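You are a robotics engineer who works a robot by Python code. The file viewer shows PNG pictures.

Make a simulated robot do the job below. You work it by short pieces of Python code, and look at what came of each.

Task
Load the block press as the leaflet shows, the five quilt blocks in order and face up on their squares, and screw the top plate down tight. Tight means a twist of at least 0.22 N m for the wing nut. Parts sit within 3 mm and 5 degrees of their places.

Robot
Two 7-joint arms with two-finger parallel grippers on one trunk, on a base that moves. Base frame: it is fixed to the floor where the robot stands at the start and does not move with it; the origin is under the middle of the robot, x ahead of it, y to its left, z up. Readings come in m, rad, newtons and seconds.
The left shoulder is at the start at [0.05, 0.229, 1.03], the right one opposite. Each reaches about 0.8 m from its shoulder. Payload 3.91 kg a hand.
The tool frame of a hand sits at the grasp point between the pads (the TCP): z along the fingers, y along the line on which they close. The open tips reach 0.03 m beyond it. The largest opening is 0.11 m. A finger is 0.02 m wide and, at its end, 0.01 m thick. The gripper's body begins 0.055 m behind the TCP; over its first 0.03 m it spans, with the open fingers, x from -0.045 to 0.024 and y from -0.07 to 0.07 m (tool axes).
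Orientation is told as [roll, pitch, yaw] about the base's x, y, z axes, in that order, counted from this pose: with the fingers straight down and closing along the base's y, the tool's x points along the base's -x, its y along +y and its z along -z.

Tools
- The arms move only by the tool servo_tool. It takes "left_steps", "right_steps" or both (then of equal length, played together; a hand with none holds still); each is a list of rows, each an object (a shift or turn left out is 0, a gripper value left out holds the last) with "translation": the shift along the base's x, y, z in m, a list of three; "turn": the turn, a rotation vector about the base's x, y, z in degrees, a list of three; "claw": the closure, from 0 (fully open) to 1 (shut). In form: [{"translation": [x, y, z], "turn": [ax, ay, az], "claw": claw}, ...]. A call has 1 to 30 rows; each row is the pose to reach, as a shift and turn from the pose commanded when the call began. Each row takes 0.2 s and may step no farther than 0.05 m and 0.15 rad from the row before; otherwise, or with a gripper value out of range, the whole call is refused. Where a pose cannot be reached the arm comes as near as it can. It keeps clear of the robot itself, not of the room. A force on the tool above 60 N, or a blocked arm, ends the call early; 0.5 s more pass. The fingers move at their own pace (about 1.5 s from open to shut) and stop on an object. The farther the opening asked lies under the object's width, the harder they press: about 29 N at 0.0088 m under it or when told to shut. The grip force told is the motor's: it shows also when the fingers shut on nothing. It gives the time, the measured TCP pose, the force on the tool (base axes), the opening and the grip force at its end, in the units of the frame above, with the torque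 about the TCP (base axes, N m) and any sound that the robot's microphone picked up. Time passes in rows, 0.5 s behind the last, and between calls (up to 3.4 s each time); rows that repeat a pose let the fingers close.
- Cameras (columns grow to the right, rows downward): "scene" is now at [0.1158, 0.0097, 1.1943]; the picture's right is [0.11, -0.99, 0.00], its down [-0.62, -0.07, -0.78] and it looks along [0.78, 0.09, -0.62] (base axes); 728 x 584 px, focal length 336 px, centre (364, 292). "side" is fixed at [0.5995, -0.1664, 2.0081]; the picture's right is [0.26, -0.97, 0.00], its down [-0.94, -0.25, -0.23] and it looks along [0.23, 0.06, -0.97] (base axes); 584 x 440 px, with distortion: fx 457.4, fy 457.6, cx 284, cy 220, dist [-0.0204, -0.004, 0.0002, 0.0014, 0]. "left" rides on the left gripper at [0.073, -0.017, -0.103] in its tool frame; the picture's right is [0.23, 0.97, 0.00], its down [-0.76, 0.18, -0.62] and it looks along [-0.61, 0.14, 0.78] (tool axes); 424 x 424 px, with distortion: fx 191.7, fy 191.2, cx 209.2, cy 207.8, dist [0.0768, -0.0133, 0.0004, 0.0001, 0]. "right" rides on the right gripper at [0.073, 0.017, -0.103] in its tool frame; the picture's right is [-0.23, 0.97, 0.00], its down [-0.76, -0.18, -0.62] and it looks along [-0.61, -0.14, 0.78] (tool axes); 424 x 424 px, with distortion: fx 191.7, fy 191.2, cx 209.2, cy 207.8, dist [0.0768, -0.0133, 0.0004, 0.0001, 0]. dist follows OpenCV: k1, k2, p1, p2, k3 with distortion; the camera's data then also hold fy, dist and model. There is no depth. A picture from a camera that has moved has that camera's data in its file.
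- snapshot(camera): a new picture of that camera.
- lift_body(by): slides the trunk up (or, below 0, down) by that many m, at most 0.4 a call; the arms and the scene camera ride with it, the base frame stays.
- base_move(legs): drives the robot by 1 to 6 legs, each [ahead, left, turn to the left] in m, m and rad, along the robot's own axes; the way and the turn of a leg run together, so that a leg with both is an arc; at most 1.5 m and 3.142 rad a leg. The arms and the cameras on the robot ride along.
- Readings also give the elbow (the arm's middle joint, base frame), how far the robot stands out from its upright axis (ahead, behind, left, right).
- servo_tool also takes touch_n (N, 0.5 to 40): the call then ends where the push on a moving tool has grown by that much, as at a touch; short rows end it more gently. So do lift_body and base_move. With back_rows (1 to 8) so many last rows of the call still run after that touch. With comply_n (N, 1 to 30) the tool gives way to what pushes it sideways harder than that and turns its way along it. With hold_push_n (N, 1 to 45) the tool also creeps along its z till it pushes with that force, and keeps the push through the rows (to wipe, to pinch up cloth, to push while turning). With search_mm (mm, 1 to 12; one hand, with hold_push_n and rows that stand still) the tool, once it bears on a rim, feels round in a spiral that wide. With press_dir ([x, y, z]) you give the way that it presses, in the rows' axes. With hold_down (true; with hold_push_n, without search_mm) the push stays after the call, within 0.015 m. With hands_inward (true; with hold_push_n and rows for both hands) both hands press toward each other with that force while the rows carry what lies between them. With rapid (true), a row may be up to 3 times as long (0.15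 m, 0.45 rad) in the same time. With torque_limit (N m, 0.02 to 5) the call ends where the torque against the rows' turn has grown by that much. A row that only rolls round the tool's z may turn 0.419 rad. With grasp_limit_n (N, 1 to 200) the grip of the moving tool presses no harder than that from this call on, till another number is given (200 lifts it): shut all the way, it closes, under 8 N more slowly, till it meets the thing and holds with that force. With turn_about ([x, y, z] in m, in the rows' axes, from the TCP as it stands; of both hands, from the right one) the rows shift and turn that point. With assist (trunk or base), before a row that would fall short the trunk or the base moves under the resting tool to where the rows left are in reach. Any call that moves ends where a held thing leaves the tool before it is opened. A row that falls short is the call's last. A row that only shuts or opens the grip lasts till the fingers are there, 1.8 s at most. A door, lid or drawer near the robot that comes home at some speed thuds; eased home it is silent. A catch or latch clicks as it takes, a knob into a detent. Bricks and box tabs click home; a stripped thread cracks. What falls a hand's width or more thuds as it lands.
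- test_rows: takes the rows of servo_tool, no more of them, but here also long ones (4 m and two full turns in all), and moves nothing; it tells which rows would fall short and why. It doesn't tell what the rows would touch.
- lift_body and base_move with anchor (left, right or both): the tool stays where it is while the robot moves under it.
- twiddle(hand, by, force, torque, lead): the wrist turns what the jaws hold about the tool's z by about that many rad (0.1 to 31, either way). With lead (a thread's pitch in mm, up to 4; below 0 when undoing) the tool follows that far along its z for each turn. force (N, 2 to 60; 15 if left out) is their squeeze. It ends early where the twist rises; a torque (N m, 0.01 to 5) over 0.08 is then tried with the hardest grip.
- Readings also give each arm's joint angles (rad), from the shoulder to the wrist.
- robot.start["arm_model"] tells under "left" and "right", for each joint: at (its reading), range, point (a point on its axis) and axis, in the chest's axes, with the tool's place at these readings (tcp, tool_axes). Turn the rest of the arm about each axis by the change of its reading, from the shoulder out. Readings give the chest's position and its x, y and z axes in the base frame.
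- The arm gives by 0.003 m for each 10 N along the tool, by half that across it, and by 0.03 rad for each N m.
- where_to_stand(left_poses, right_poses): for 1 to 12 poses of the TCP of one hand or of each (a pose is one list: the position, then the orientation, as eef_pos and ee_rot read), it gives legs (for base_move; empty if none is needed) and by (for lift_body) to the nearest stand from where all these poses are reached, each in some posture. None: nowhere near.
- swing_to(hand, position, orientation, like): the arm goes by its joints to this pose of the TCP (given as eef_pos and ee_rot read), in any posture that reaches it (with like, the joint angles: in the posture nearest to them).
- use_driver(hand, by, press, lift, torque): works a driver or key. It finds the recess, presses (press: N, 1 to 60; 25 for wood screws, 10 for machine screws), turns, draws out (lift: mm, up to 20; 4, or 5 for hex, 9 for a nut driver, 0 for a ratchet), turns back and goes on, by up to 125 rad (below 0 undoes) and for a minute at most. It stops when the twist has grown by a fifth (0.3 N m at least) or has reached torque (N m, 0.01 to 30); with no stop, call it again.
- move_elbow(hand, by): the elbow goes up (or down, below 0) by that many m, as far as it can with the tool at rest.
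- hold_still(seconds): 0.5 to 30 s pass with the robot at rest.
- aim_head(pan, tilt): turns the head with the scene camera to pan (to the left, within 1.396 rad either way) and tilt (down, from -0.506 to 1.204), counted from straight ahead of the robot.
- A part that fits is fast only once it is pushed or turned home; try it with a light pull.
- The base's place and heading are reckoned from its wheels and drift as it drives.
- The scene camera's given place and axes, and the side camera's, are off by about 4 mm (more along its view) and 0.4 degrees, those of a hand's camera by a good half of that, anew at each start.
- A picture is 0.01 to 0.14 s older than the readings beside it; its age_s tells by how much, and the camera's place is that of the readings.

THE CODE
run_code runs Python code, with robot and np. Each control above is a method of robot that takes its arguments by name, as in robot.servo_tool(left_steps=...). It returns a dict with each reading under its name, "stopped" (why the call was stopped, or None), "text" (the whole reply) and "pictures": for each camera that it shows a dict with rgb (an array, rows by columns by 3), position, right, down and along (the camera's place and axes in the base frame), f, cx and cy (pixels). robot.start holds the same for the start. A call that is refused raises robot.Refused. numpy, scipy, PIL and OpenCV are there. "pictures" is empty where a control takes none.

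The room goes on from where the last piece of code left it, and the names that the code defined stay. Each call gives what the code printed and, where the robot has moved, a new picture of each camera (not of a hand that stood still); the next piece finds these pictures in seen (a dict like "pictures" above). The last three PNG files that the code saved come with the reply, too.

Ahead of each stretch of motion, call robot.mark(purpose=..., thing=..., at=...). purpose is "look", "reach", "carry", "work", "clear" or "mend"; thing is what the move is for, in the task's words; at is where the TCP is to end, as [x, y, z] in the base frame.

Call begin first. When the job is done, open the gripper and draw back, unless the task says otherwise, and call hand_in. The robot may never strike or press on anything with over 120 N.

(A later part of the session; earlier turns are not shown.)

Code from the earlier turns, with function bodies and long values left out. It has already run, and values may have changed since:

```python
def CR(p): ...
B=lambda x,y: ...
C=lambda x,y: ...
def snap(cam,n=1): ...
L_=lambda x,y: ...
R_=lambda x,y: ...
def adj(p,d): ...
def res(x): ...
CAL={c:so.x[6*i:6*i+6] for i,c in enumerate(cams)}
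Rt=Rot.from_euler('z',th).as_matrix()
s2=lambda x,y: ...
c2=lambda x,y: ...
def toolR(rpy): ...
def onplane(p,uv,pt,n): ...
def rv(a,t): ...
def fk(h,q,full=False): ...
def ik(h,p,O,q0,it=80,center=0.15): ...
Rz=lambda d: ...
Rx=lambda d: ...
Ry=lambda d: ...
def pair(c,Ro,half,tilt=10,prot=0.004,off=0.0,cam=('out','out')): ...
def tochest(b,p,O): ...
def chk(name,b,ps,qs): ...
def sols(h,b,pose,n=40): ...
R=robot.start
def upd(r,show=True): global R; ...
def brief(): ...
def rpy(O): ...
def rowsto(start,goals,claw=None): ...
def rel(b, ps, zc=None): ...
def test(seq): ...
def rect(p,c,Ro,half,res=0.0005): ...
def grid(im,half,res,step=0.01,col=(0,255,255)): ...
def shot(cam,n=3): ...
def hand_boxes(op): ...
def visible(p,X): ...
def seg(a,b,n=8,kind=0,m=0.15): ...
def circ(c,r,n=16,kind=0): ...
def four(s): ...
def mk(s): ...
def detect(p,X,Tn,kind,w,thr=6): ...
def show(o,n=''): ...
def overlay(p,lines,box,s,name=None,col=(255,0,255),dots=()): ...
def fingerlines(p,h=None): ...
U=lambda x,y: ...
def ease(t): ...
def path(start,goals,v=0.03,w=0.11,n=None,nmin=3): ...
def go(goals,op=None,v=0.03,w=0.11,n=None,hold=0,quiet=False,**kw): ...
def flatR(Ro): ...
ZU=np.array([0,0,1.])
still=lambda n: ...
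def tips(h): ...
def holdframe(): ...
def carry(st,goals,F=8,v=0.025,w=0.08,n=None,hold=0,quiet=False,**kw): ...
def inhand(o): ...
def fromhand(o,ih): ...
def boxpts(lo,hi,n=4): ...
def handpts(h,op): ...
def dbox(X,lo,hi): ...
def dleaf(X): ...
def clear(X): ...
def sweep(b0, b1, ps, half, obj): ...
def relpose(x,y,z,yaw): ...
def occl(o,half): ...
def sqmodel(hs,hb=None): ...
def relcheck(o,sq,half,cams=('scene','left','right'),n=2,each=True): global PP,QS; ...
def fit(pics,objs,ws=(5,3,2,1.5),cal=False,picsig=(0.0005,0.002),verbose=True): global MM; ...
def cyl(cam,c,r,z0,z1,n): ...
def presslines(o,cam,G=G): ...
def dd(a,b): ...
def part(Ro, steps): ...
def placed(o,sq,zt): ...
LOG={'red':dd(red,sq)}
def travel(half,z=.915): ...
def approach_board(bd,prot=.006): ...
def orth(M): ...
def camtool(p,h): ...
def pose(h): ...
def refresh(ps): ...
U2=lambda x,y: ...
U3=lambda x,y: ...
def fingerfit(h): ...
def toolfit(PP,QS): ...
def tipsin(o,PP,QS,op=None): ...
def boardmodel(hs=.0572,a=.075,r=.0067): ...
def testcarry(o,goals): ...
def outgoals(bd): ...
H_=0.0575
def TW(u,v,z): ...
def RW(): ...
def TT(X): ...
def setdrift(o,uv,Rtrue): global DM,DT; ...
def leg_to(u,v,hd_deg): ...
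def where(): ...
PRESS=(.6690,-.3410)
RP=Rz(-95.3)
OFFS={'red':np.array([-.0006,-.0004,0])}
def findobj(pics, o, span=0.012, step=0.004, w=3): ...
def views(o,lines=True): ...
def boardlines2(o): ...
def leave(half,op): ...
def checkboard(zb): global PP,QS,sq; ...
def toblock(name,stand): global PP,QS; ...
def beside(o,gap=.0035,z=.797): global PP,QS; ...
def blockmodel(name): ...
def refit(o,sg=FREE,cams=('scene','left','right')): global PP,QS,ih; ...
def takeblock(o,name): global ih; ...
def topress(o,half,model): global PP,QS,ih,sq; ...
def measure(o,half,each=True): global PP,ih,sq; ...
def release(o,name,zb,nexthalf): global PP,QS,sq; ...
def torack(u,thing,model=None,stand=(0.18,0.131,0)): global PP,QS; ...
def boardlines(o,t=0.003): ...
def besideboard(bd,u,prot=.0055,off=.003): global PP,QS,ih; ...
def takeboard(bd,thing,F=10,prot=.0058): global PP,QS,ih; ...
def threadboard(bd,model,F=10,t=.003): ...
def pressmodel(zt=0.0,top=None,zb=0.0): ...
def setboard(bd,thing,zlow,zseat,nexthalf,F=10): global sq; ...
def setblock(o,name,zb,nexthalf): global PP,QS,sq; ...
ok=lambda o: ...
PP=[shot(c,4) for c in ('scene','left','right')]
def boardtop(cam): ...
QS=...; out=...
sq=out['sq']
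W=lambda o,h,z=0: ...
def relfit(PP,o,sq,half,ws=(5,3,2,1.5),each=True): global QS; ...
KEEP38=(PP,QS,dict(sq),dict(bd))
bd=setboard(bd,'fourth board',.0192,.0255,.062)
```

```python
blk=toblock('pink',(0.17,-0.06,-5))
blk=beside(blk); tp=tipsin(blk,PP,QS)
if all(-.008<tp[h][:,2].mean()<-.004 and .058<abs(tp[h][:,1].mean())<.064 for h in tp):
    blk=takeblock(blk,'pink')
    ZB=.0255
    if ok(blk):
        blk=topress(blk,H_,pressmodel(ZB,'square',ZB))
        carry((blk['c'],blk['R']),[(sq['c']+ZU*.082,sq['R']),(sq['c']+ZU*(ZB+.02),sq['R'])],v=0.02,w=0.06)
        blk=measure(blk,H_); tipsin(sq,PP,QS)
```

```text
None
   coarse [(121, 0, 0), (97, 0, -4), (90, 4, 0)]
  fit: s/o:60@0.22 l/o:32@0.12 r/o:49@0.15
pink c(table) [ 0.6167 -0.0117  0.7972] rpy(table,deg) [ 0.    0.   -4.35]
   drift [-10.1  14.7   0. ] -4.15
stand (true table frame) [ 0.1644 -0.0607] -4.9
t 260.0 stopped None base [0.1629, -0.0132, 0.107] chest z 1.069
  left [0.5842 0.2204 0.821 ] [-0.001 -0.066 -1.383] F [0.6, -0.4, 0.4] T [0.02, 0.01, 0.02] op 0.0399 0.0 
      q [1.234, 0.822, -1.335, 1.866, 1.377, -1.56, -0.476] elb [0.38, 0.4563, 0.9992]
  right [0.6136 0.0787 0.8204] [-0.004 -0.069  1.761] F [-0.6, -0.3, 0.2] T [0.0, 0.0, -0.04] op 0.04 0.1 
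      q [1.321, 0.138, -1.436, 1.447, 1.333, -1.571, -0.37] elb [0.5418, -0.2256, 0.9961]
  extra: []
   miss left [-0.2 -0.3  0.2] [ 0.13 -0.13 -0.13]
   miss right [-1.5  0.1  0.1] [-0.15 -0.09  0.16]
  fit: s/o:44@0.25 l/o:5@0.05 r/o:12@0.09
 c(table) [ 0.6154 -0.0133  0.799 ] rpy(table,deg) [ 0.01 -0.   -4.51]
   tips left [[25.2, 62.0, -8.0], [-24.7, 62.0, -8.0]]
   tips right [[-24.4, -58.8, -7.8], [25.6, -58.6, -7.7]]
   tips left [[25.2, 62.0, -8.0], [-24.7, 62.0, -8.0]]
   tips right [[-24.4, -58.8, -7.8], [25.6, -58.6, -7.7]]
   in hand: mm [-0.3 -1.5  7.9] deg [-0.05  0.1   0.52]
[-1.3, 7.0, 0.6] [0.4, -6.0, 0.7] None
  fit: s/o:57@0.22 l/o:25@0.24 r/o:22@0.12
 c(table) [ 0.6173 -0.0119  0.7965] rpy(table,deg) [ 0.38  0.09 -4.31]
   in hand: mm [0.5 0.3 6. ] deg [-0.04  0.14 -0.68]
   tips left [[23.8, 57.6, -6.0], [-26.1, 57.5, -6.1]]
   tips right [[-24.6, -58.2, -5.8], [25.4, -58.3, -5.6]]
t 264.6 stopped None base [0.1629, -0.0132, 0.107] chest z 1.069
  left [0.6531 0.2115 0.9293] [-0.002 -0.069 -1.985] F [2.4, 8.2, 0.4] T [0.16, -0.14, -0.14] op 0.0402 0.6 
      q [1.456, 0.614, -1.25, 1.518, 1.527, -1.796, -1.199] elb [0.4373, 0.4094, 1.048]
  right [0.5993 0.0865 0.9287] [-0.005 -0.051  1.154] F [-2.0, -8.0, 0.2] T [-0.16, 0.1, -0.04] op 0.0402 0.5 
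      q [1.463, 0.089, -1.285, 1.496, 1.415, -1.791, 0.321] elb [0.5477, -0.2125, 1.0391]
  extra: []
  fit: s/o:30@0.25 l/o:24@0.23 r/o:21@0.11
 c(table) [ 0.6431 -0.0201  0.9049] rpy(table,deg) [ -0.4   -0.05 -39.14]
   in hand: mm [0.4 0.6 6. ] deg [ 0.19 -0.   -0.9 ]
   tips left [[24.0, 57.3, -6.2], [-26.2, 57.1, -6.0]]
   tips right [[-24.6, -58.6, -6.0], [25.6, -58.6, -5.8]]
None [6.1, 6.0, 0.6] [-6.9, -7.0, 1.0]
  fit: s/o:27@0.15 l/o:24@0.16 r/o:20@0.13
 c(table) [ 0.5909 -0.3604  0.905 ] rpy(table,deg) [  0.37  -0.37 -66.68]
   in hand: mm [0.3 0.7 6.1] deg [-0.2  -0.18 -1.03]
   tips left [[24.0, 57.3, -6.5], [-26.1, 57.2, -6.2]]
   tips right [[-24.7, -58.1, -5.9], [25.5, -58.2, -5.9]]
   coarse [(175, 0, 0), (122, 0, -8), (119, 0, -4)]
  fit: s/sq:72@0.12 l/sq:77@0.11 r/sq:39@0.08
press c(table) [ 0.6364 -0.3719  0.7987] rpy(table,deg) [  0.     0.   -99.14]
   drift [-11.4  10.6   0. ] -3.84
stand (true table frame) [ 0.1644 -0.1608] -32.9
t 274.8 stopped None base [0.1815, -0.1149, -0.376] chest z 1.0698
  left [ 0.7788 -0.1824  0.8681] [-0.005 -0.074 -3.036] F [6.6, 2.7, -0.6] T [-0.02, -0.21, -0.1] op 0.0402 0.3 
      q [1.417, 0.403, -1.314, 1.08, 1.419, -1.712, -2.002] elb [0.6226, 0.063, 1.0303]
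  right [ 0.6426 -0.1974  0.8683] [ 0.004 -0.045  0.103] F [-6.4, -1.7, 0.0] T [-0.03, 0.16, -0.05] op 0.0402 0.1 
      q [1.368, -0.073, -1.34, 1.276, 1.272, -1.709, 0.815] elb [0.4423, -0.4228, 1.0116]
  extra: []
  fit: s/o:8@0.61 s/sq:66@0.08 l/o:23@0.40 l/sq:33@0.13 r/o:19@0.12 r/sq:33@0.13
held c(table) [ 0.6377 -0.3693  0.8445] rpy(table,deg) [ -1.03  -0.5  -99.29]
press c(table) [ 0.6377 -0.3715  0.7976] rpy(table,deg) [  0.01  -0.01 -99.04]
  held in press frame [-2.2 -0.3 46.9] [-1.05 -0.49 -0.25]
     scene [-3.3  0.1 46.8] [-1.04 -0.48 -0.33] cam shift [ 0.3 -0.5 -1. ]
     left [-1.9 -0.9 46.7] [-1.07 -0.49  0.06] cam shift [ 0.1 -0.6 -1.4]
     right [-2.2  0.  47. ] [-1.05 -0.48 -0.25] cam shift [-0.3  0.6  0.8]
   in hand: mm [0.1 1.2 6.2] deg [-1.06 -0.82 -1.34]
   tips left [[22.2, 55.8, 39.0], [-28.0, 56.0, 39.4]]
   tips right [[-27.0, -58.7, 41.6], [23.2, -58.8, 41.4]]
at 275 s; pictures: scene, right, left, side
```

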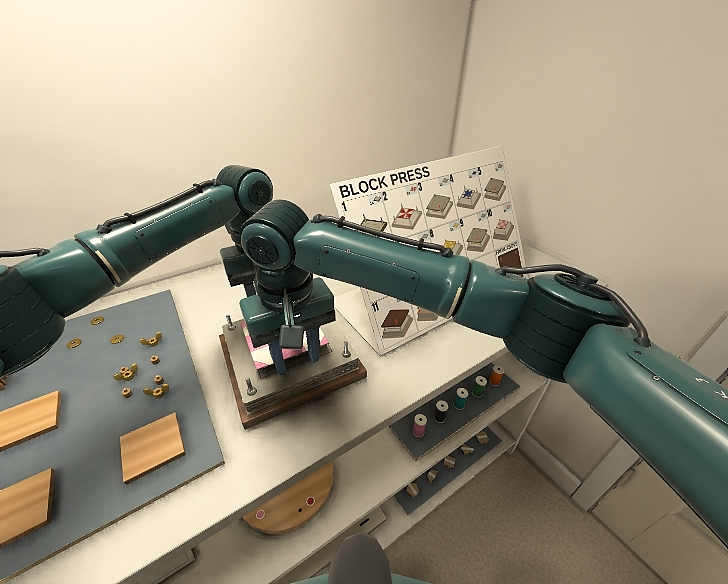

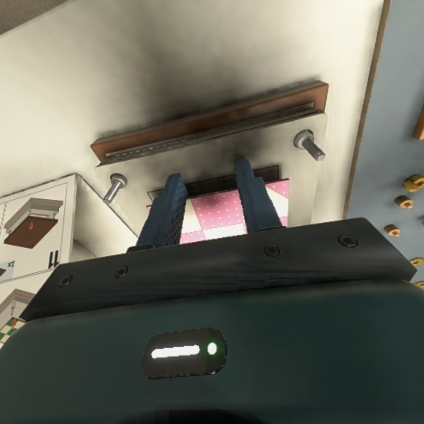

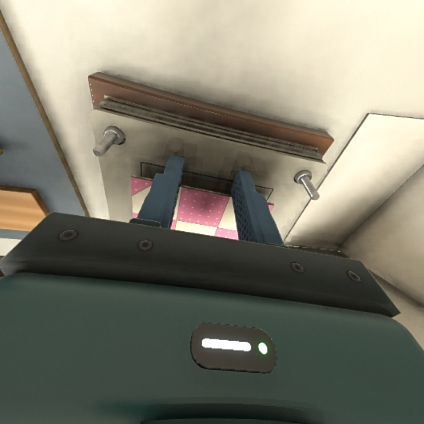

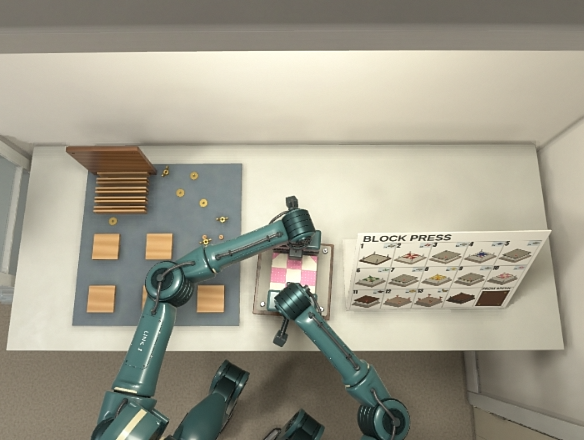

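```python
tp=tipsin(sq,PP,QS); d,a=dd(blk,sq); allt=np.concatenate(list(tp.values()))
cur=np.array([d[0]/1000,(allt[:,1].mean()*2+d[1]/1000)/3,allt[:,2].mean()])
tgt=np.array([.0002,-.0003,ZB+.0042]); mv=sq['R']@(tgt-cur); c0=sq['c']+sq['R']@cur
carry((c0,sq['R']@Rz(a[2])@Rx(-.6)),[(c0+mv+ZU*.004,sq['R']),(c0+mv,sq['R'])],v=0.004,quiet=True); print(R['left_wrist_force'],R['right_wrist_force'],R['stopped'])
blk=measure(blk,H_,each=False); tipsin(sq,PP,QS); d,a=dd(blk,sq)
if np.abs(d[:2]).max()<1.6 and abs(a[2])<1.5: blk=release(blk,'pink',ZB,.095)
```

```text
tips left [[22.2, 55.8, 39.0], [-28.0, 56.0, 39.4]]
   tips right [[-27.0, -58.7, 41.6], [23.2, -58.8, 41.4]]
[7.4, 1.2, 0.4] [-7.2, -1.6, -0.2] None
  fit: s/o:3@0.40 s/sq:58@0.15 l/o:25@0.33 l/sq:30@0.11 r/o:18@0.23 r/sq:31@0.16
held c(table) [ 0.6376 -0.3716  0.8342] rpy(table,deg) [ -0.92  -0.93 -99.11]
press c(table) [ 0.6376 -0.3714  0.7979] rpy(table,deg) [  0.    -0.   -99.18]
  held in press frame [ 0.2  0.1 36.3] [-0.93 -0.93  0.07]
   in hand: mm [0.  1.3 5.9] deg [-1.11 -1.29 -1.36]
   tips left [[24.6, 56.4, 29.0], [-25.9, 56.4, 29.3]]
   tips right [[-24.3, -58.4, 30.4], [25.9, -58.4, 30.2]]
   miss left [-3.  -0.8 -1.7] [-0.01  0.56 -0.06]
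   miss right [ 1.7 -0.7 -0.1] [-0.09 -0.61 -0.05]
   miss left [-0.8  0.3  2.4] [-0.01 -0.02  0.3 ]
   miss right [ 0.   0.7 -0.6] [ 0.14 -0.39  0.06]
None
  fit: s/o:48@0.19 s/sq:51@0.10 l/o:45@0.19 l/sq:27@0.14 r/o:38@0.19 r/sq:17@0.05
  placed [ 0.6 -0.9 29.1] [-0.02  0.02 -0.01]
 c(table) [ 0.6373 -0.3719  0.7978] rpy(table,deg) [  0.    -0.01 -99.21]
at 280 s; pictures: scene, right, left, side, a.png
```

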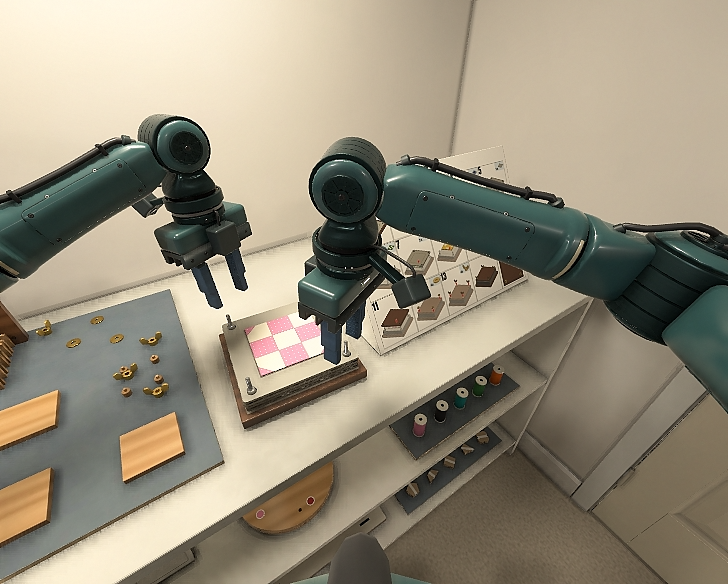

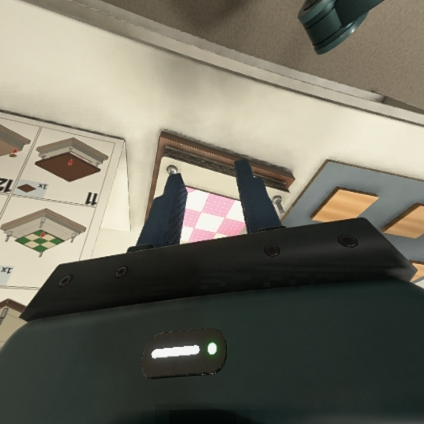

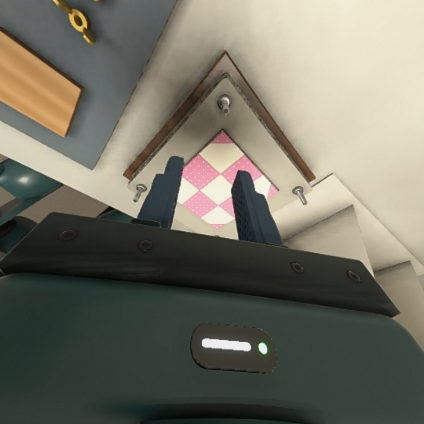

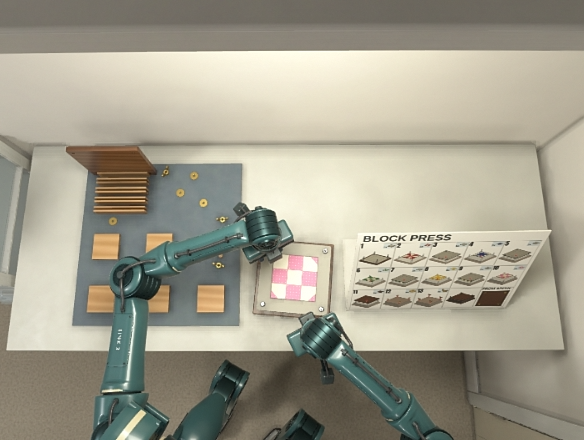

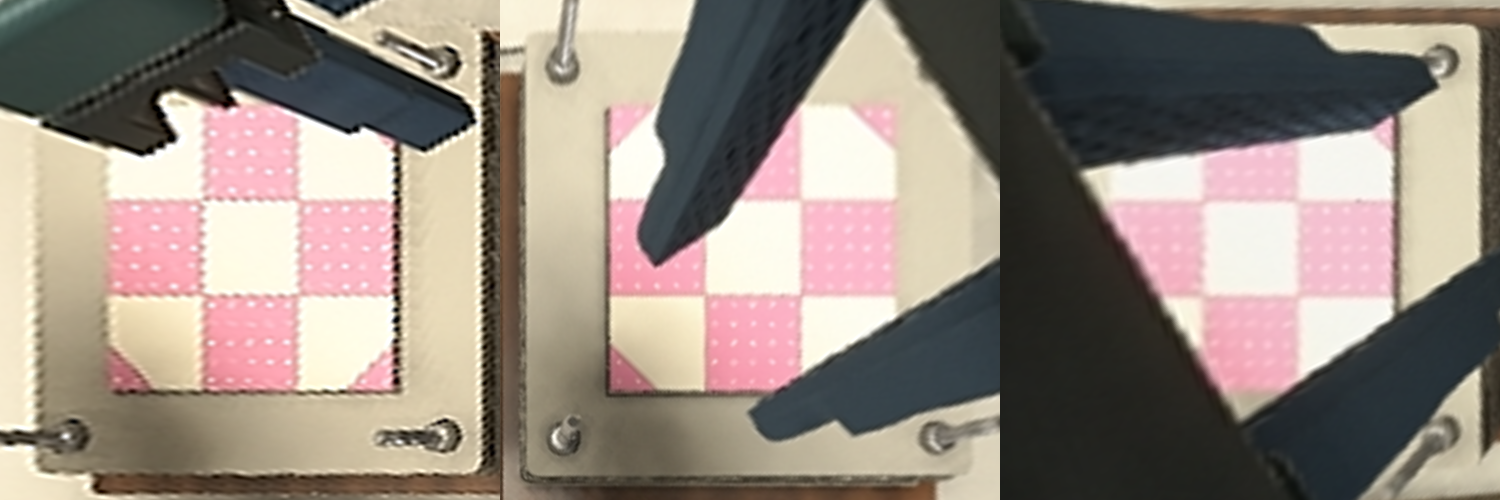

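```python
def platemodel(t=.012,r=.0037,hb=.09,holes=True):
    def m(cam):
        s=[]
        for k in range(4):
            Rk=Rz(90*k); e=cam@(Rk@[1.,0,0]); z=0 if e<hb else -t
            s+=[(Rk@x,Rk@tt,kd) for x,tt,kd in seg((hb,-.083,z),(hb,.083,z),20,m=.0)]
        if holes: s+=four(circ((.075,.075),r,12))
        return mk(s)
    return m
setdrift(sq,PRESS,RP)
bd=torack(.963,'top plate',model=platemodel(holes=False),stand=(0.185,0.131,0))
print(TT(R['left_elbow']),TT(R['right_elbow']))
overlay(QS[0],boardlines(bd,.012),(300,180,430,310),8,'c.png')
```

```text
drift [-10.3  11.6   0. ] -3.91
None
t 287.2 stopped None base [0.1491, 0.1759, 0.175] chest z 1.0653
  left [0.7906 0.4196 0.9205] [ 1.36  -0.015 -1.445] F [-0.1, -0.5, 0.7] T [0.03, -0.03, -0.02] op 0.0399 0.1 
      q [1.026, 0.508, -1.127, 1.555, -0.101, -0.916, -0.325] elb [0.3706, 0.5805, 0.9273]
  right [0.8348 0.2033 0.9204] [-1.363 -0.013  1.835] F [0.1, 0.0, 0.1] T [0.03, 0.03, 0.03] op 0.0399 0.1 
      q [1.457, 0.468, -1.745, 1.496, 0.003, -0.932, 0.15] elb [0.5375, -0.1175, 1.028]
  extra: []
   miss left [-0.7  1.9 -1.5] [ 0.02  0.05 -0.16]
   miss right [-0.1  1.4  0.4] [-0.02 -0.07 -0.07]
   coarse [(63, 0, -8), (50, -4, -8), (46, 4, -8)]
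  fit: s/o:38@0.04 l/o:15@0.08 r/o:19@0.05
[0.9629 0.1227 0.8763] [-1.08 -0.07 -0.04]
[0.4847 0.4834 0.9273] [ 0.512  -0.2337  1.028 ]
at 287 s; pictures: scene, right, left, side, a.png, b.png, c.png
```

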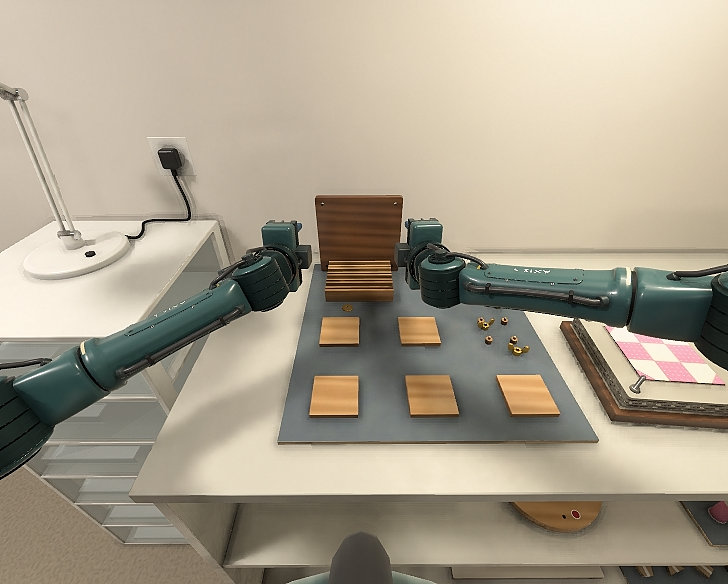

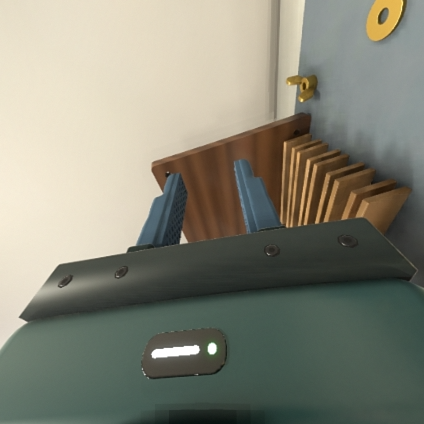

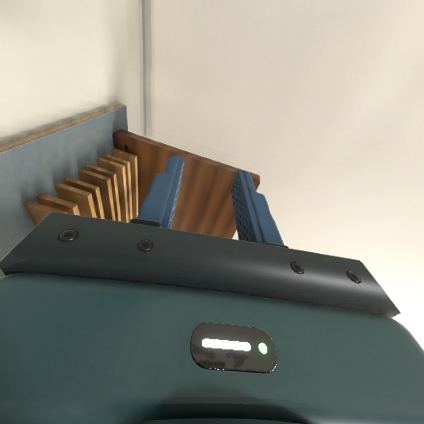

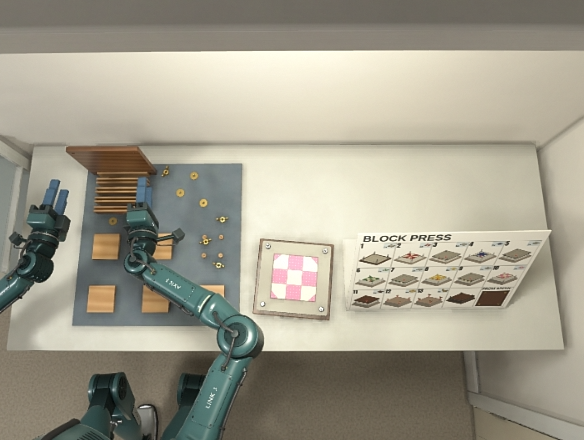

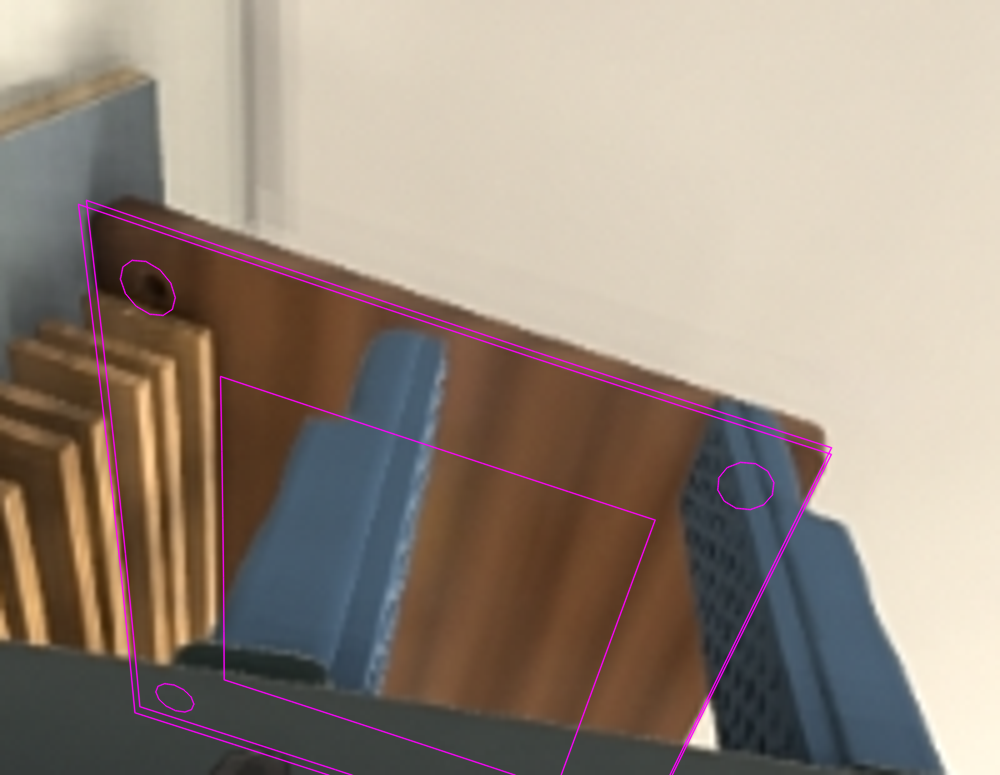

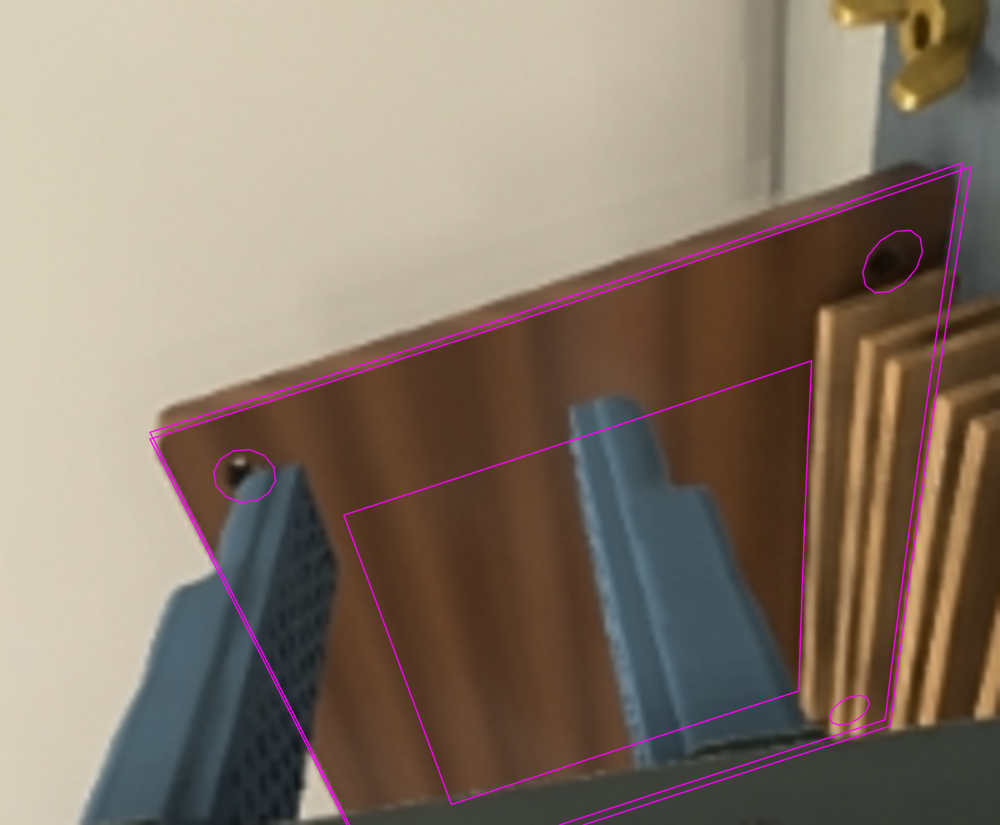

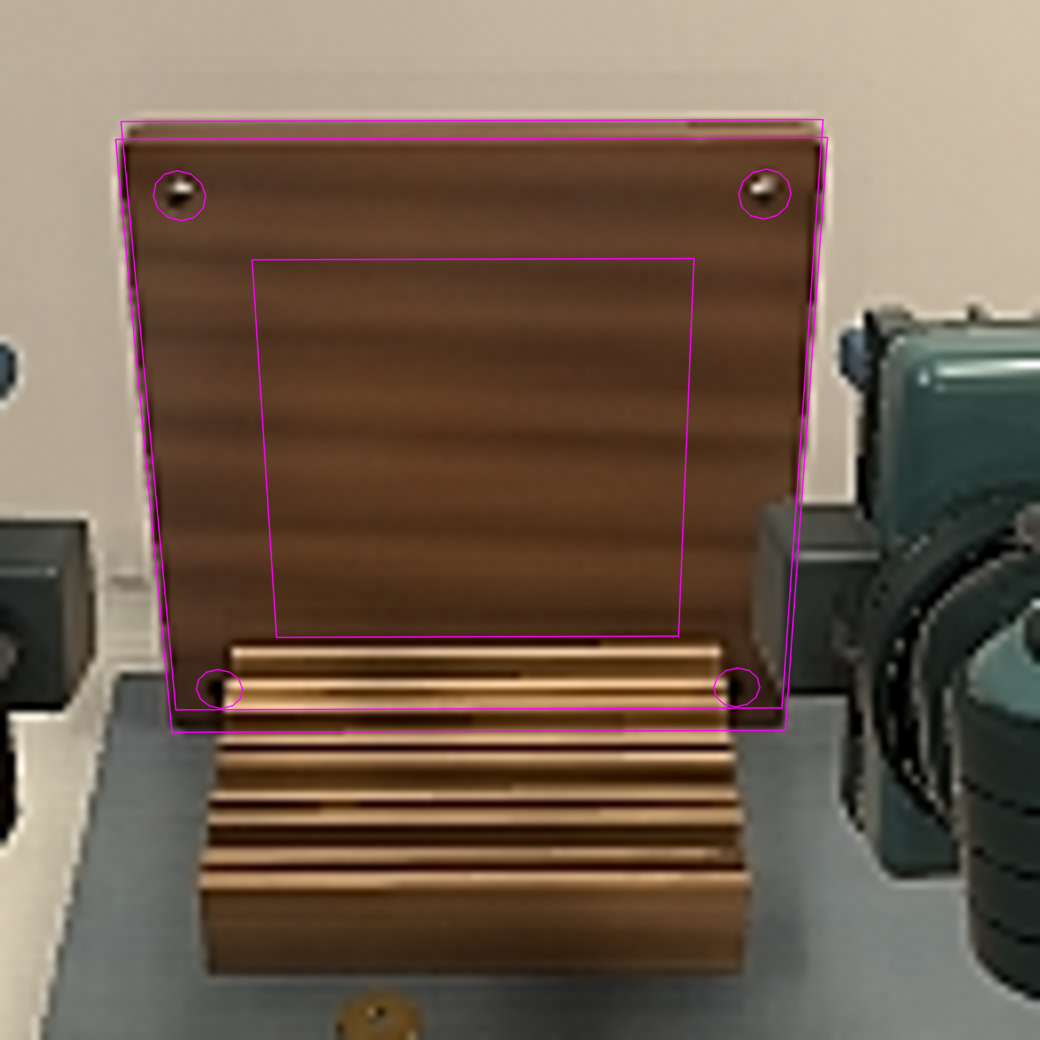

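```python
upd(robot.move_elbow(hand='left',by=0.10),False); print(R['left_joint angles'],R['left_elbow'],R['chest position'])
test([pair(bd['c'],bd['R'],.09+.0035,tilt=4,prot=.012,off=.002)])
bd=besideboard(bd,.963,prot=.0112,off=.002)
for hb,t in ((.09,.012),(.09,.010),(.0895,.012)):
    o,_,Q_=fit(PP,{'o':dict(bd,model=platemodel(t,.0036,hb))},picsig=(.001,.003)); print(hb,t,TT(o['o']['c'])); tipsin(o['o'],PP,Q_)
def platelines(o,t=.012,r=.0036):
    W=lambda p:o['c']+o['R']@np.array(p); L=[]
    for h,z in ((.09,0),(.09,-t)): L.append([W((a*h,b*h,z)) for a,b in ((1,1),(1,-1),(-1,-1),(-1,1),(1,1))])
    for sx in (1,-1):
        for sy in (1,-1): L.append([W((sx*.075+r*np.cos(t_),sy*.075+r*np.sin(t_),0)) for t_ in np.linspace(0,2*np.pi,13)])
    return L
overlay(QS[1],platelines(bd),(65,135,315,255),6,'a.png'); overlay(QS[2],platelines(bd),(105,135,355,255),6,'b.png')
```

```text
[1.435, 0.555, -1.731, 1.546, -0.024, -0.934, 0.154] [0.3952, 0.6009, 1.0319] [0.1463, 0.173, 1.0718]
every row is in reach
   drift [-14.4  19.7   0. ] -4.99
stand (true table frame) [0.1885 0.1248] -0.2
t 290.9 stopped None base [0.1491, 0.1759, 0.175] chest z 1.0678
  left [0.8738 0.4181 0.8799] [ 1.569  0.002 -1.458] F [1.0, 0.3, 0.2] T [-0.02, -0.03, 0.0] op 0.0399 0.0 
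      q [1.29, 0.276, -1.71, 0.946, -0.508, -0.71, 0.518] elb [0.4302, 0.522, 0.982]
  right [0.9106 0.2141 0.8814] [-1.569  0.003  1.819] F [0.0, 0.4, -0.3] T [-0.01, -0.02, 0.01] op 0.0399 0.1 
      q [1.283, 0.229, -1.7, 0.911, -0.506, -0.714, 0.506] elb [0.5325, -0.0429, 0.978]
  extra: []
   miss left [-0.9  0.2  2.2] [0.09 0.24 0.06]
   miss right [-1.8  1.   2.4] [-0.13  0.13  0.04]
  fit: s/o:33@0.05 l/o:18@0.07 r/o:19@0.05
[0.9642 0.1328 0.8779]
   tips left [[26.7, 92.9, -8.8], [-23.2, 92.9, -8.6]]
   tips right [[-22.2, -93.5, -8.6], [27.7, -93.3, -8.7]]
   in hand: mm [-2.6  0.1  8.6] deg [ 0.17 -0.13 -0.16]
  fit: s/o:50@0.13 l/o:34@0.14 r/o:35@0.10
0.09 0.012 [0.9642 0.1329 0.8782]
   tips left [[26.5, 92.9, -8.7], [-23.4, 92.8, -8.6]]
   tips right [[-22.3, -93.4, -8.7], [27.6, -93.2, -8.7]]
  fit: s/o:50@0.07 l/o:33@0.16 r/o:29@0.16
0.09 0.01 [0.964  0.1328 0.8779]
   tips left [[26.8, 91.6, -8.9], [-23.1, 91.6, -8.6]]
   tips right [[-21.9, -92.1, -8.6], [28.0, -91.9, -8.8]]
  fit: s/o:47@0.07 l/o:33@0.10 r/o:35@0.12
0.0895 0.012 [0.9636 0.1328 0.8781]
   tips left [[26.6, 92.1, -9.3], [-23.3, 92.1, -9.1]]
   tips right [[-22.1, -92.7, -9.1], [27.8, -92.5, -9.1]]
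at 291 s; pictures: scene, right, left, side, a.png, b.png
```

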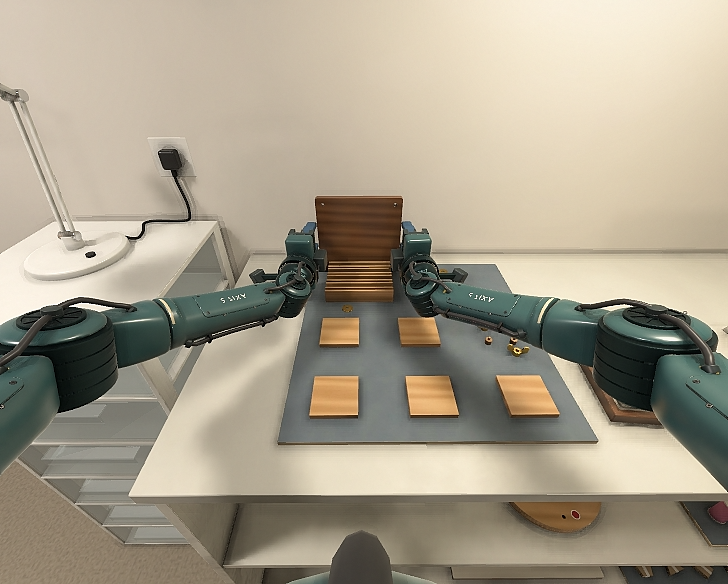

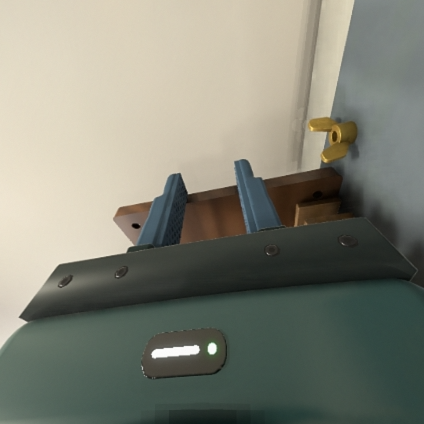

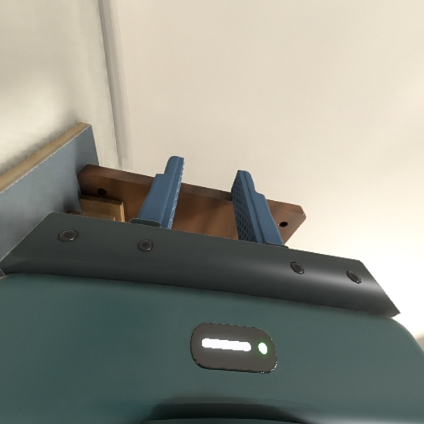

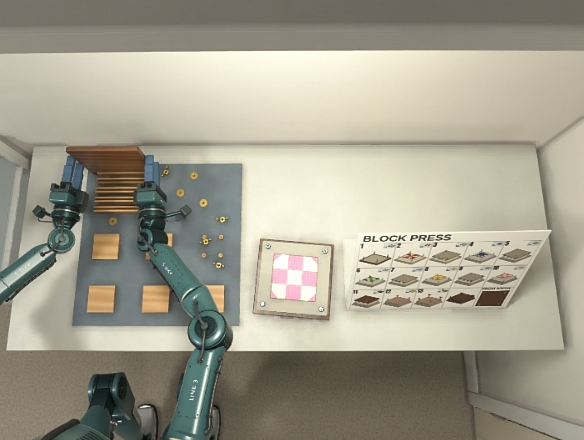

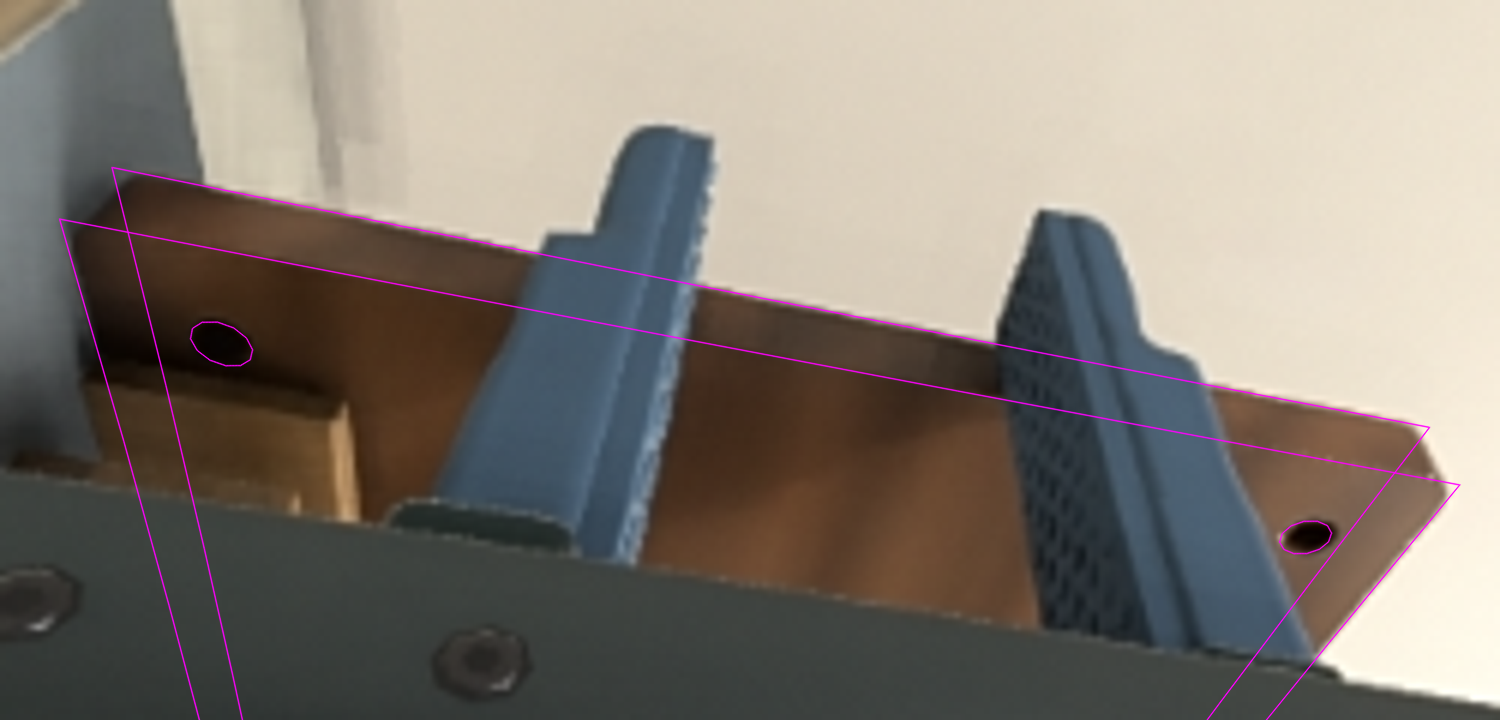

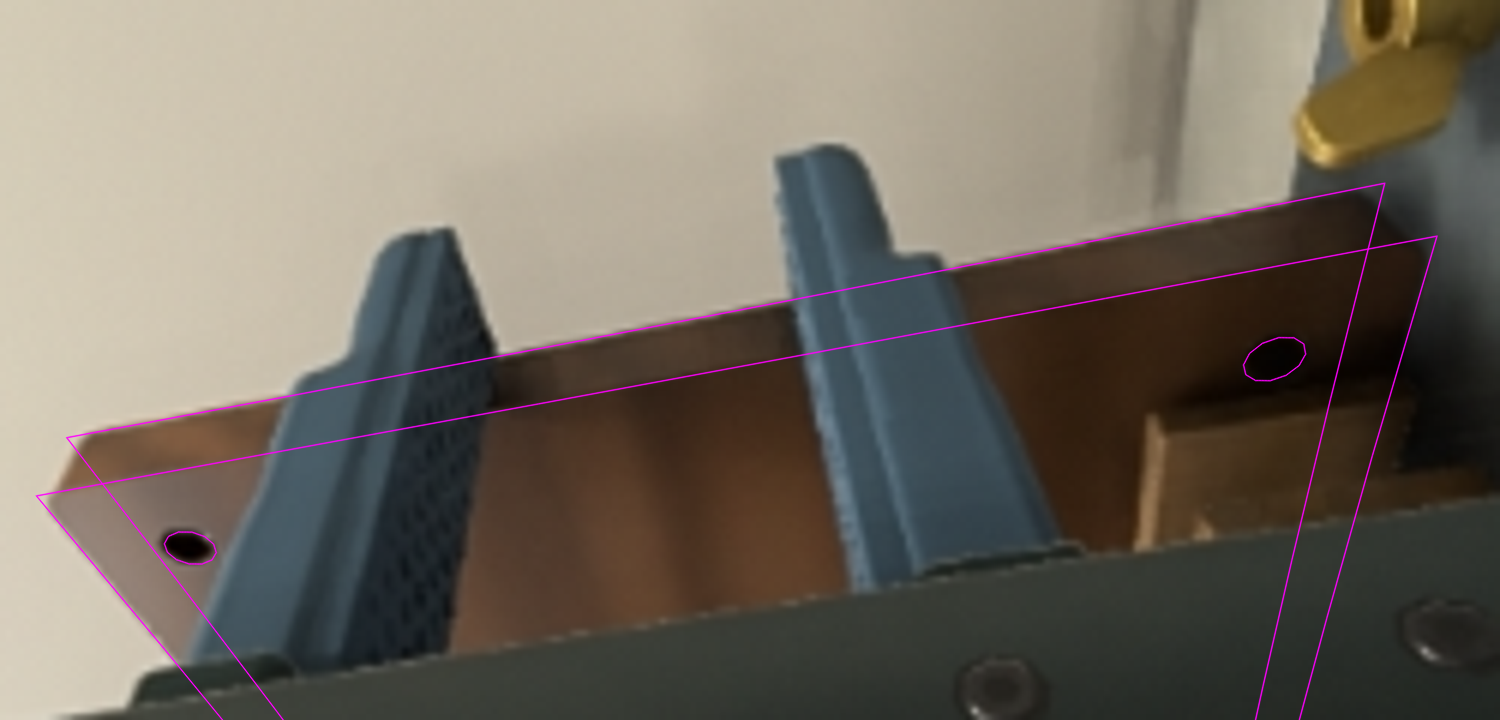

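```python
bd['model']=platemodel(.012,.0036)
bd=takeboard(bd,'top plate',F=15,prot=.0107)
```

```text
tips left [[26.7, 92.9, -8.8], [-23.2, 92.9, -8.6]]
   tips right [[-22.2, -93.5, -8.6], [27.7, -93.3, -8.7]]
   miss left [ 1.5 -0.7 -0.8] [ 0.01 -0.05  0.12]
   miss right [ 0.8 -1.2 -0.8] [ 0.03 -0.03 -0.08]
[-3.4, 13.6, -0.3] [2.2, -14.3, 1.4] None
   in hand: mm [-2.1 -0.8 13.6] deg [ 0.46 -0.06 -0.28]
  fit: s/o:42@0.17 l/o:38@0.17 r/o:32@0.11
 c(table) [0.9651 0.0721 0.8777] rpy(table,deg) [  6.01 -89.21 -11.07]
   in hand: mm [-2.2  0.2 11.9] deg [ 0.53  0.73 -0.23]
   tips left [[26.6, 90.5, -11.8], [-23.3, 90.5, -12.4]]
   tips right [[-21.9, -91.6, -11.6], [28.0, -91.5, -10.8]]
[-2.7, 14.8, -2.1] [2.3, -14.8, -2.0] None
  fit: s/o:60@0.08 l/o:45@0.15 r/o:42@0.18
 c(table) [0.966  0.0716 0.9237] rpy(table,deg) [  9.44 -88.99 -14.08]
   in hand: mm [-2.2  0.4 11.5] deg [ 0.5   0.87 -0.21]
   tips left [[26.4, 90.4, -12.0], [-23.5, 90.3, -12.7]]
   tips right [[-22.0, -91.6, -11.5], [28.1, -91.5, -10.7]]
every row is in reach
t 300.8 stopped None base [0.1491, 0.1759, 0.175] chest z 1.0678
  left [0.6311 0.4641 0.9247] [ 0.019 -0.055 -1.905] F [6.0, 13.6, -1.1] T [0.38, -0.11, 0.08] op 0.0402 0.8 
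      q [1.723, 0.677, -1.651, 1.459, 1.733, -1.566, -1.304] elb [0.3712, 0.6282, 1.1032]
  right [0.5642 0.2708 0.9246] [-0.02  -0.042  1.233] F [-6.4, -13.6, -1.1] T [-0.42, 0.1, 0.25] op 0.0402 1.0 
      q [1.45, 0.178, -1.283, 1.625, 1.426, -1.808, 0.351] elb [0.5447, -0.0272, 1.0356]
  extra: []
  fit: s/o:63@0.09 l/o:43@0.17 r/o:39@0.18
 c(table) [0.6715 0.1998 0.9059] rpy(table,deg) [  0.7   -0.45 -34.47]
   in hand: mm [-2.2  0.7 11.7] deg [ 0.31  0.7  -0.35]
   tips left [[26.6, 90.2, -12.1], [-23.6, 90.2, -12.7]]
   tips right [[-21.7, -91.4, -11.4], [28.5, -91.6, -10.7]]
at 301 s; pictures: scene, right, left, side
```

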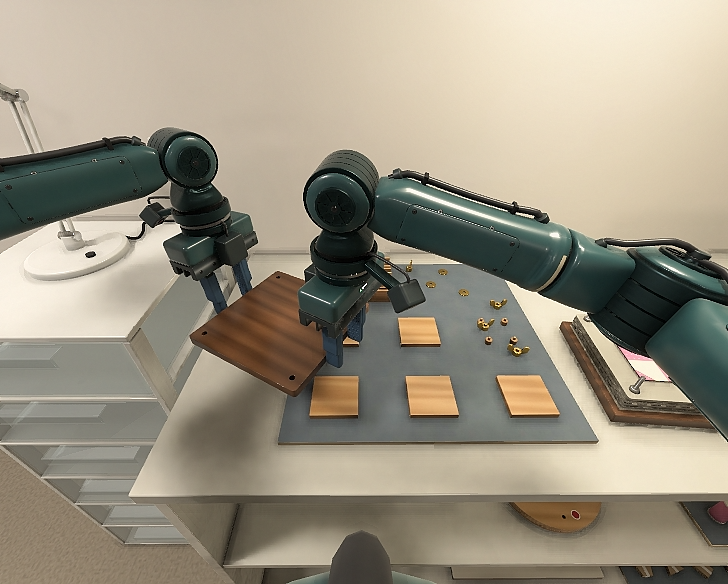

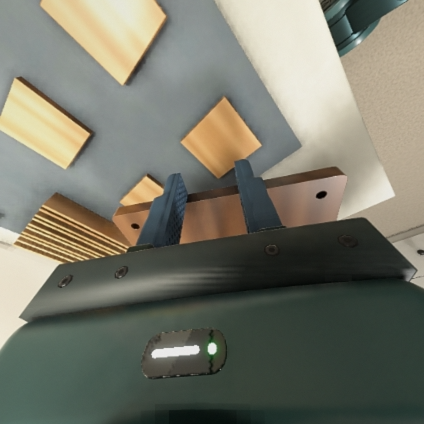

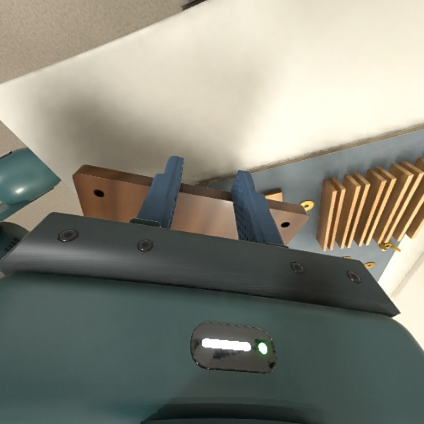

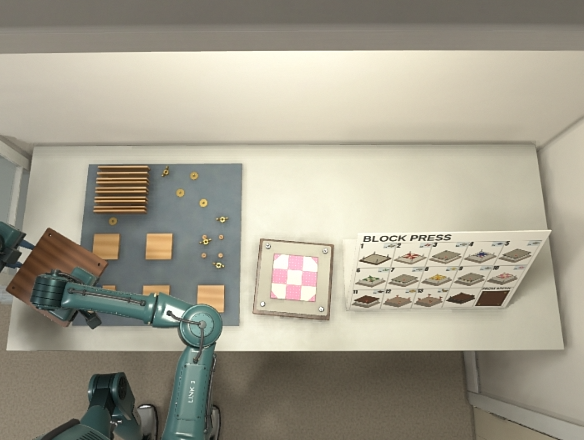

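```python
P38,Q38,s38,b38=KEEP38
def nearfeat(q,s,y,z,w=2.5):
    cam=(q['position']-s['c'])@s['R']; sg=np.sign(cam[1]); X,Tn,kd=mk(seg((-.08,sg*y,z),(.08,sg*y,z),24,m=0))
    Wp=s['c']+X@s['R'].T; idx,uv,nn=detect(q,Wp,Tn@s['R'].T,kd,w)
    if len(idx)<4: return None
    Y=np.array([(onplane(q,u,s['c']+ZU*z,ZU)-s['c'])@s['R'] for u in uv]); return len(idx),round(np.median(np.abs(Y[:,1]))*1000,2),round(np.std(Y[:,1])*1000,2)
for y,z in ((.1,-.016),(.1,-.001),(.09,0)):
    print(y,z,[nearfeat(q,s38,y,z) for q in Q38])
def plotside(q,s,name):
    L=[]
    for y,z in ((.1,-.016),(.1,-.001),(.09,0),(.09,.0195)):
        L.append([s['c']+s['R']@np.array([a*y,b*y,z]) for a,b in ((1,1),(1,-1),(-1,-1),(-1,1),(1,1))])
    overlay(q,L,(70,105,350,245),5.5,name)
plotside(Q38[1],s38,'a.png'); plotside(Q38[2],s38,'b.png')
```

```text
0.1 -0.016 [(20, np.float64(100.89), np.float64(1.28)), (15, np.float64(100.31), np.float64(0.13)), (14, np.float64(100.43), np.float64(0.17))]
0.1 -0.001 [(21, np.float64(100.39), np.float64(0.81)), (16, np.float64(98.39), np.float64(0.8)), (18, np.float64(99.19), np.float64(0.42))]
0.09 0 [(19, np.float64(90.54), np.float64(1.57)), (19, np.float64(90.05), np.float64(0.33)), (15, np.float64(90.45), np.float64(0.14))]
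at 301 s; pictures: a.png, b.png
```

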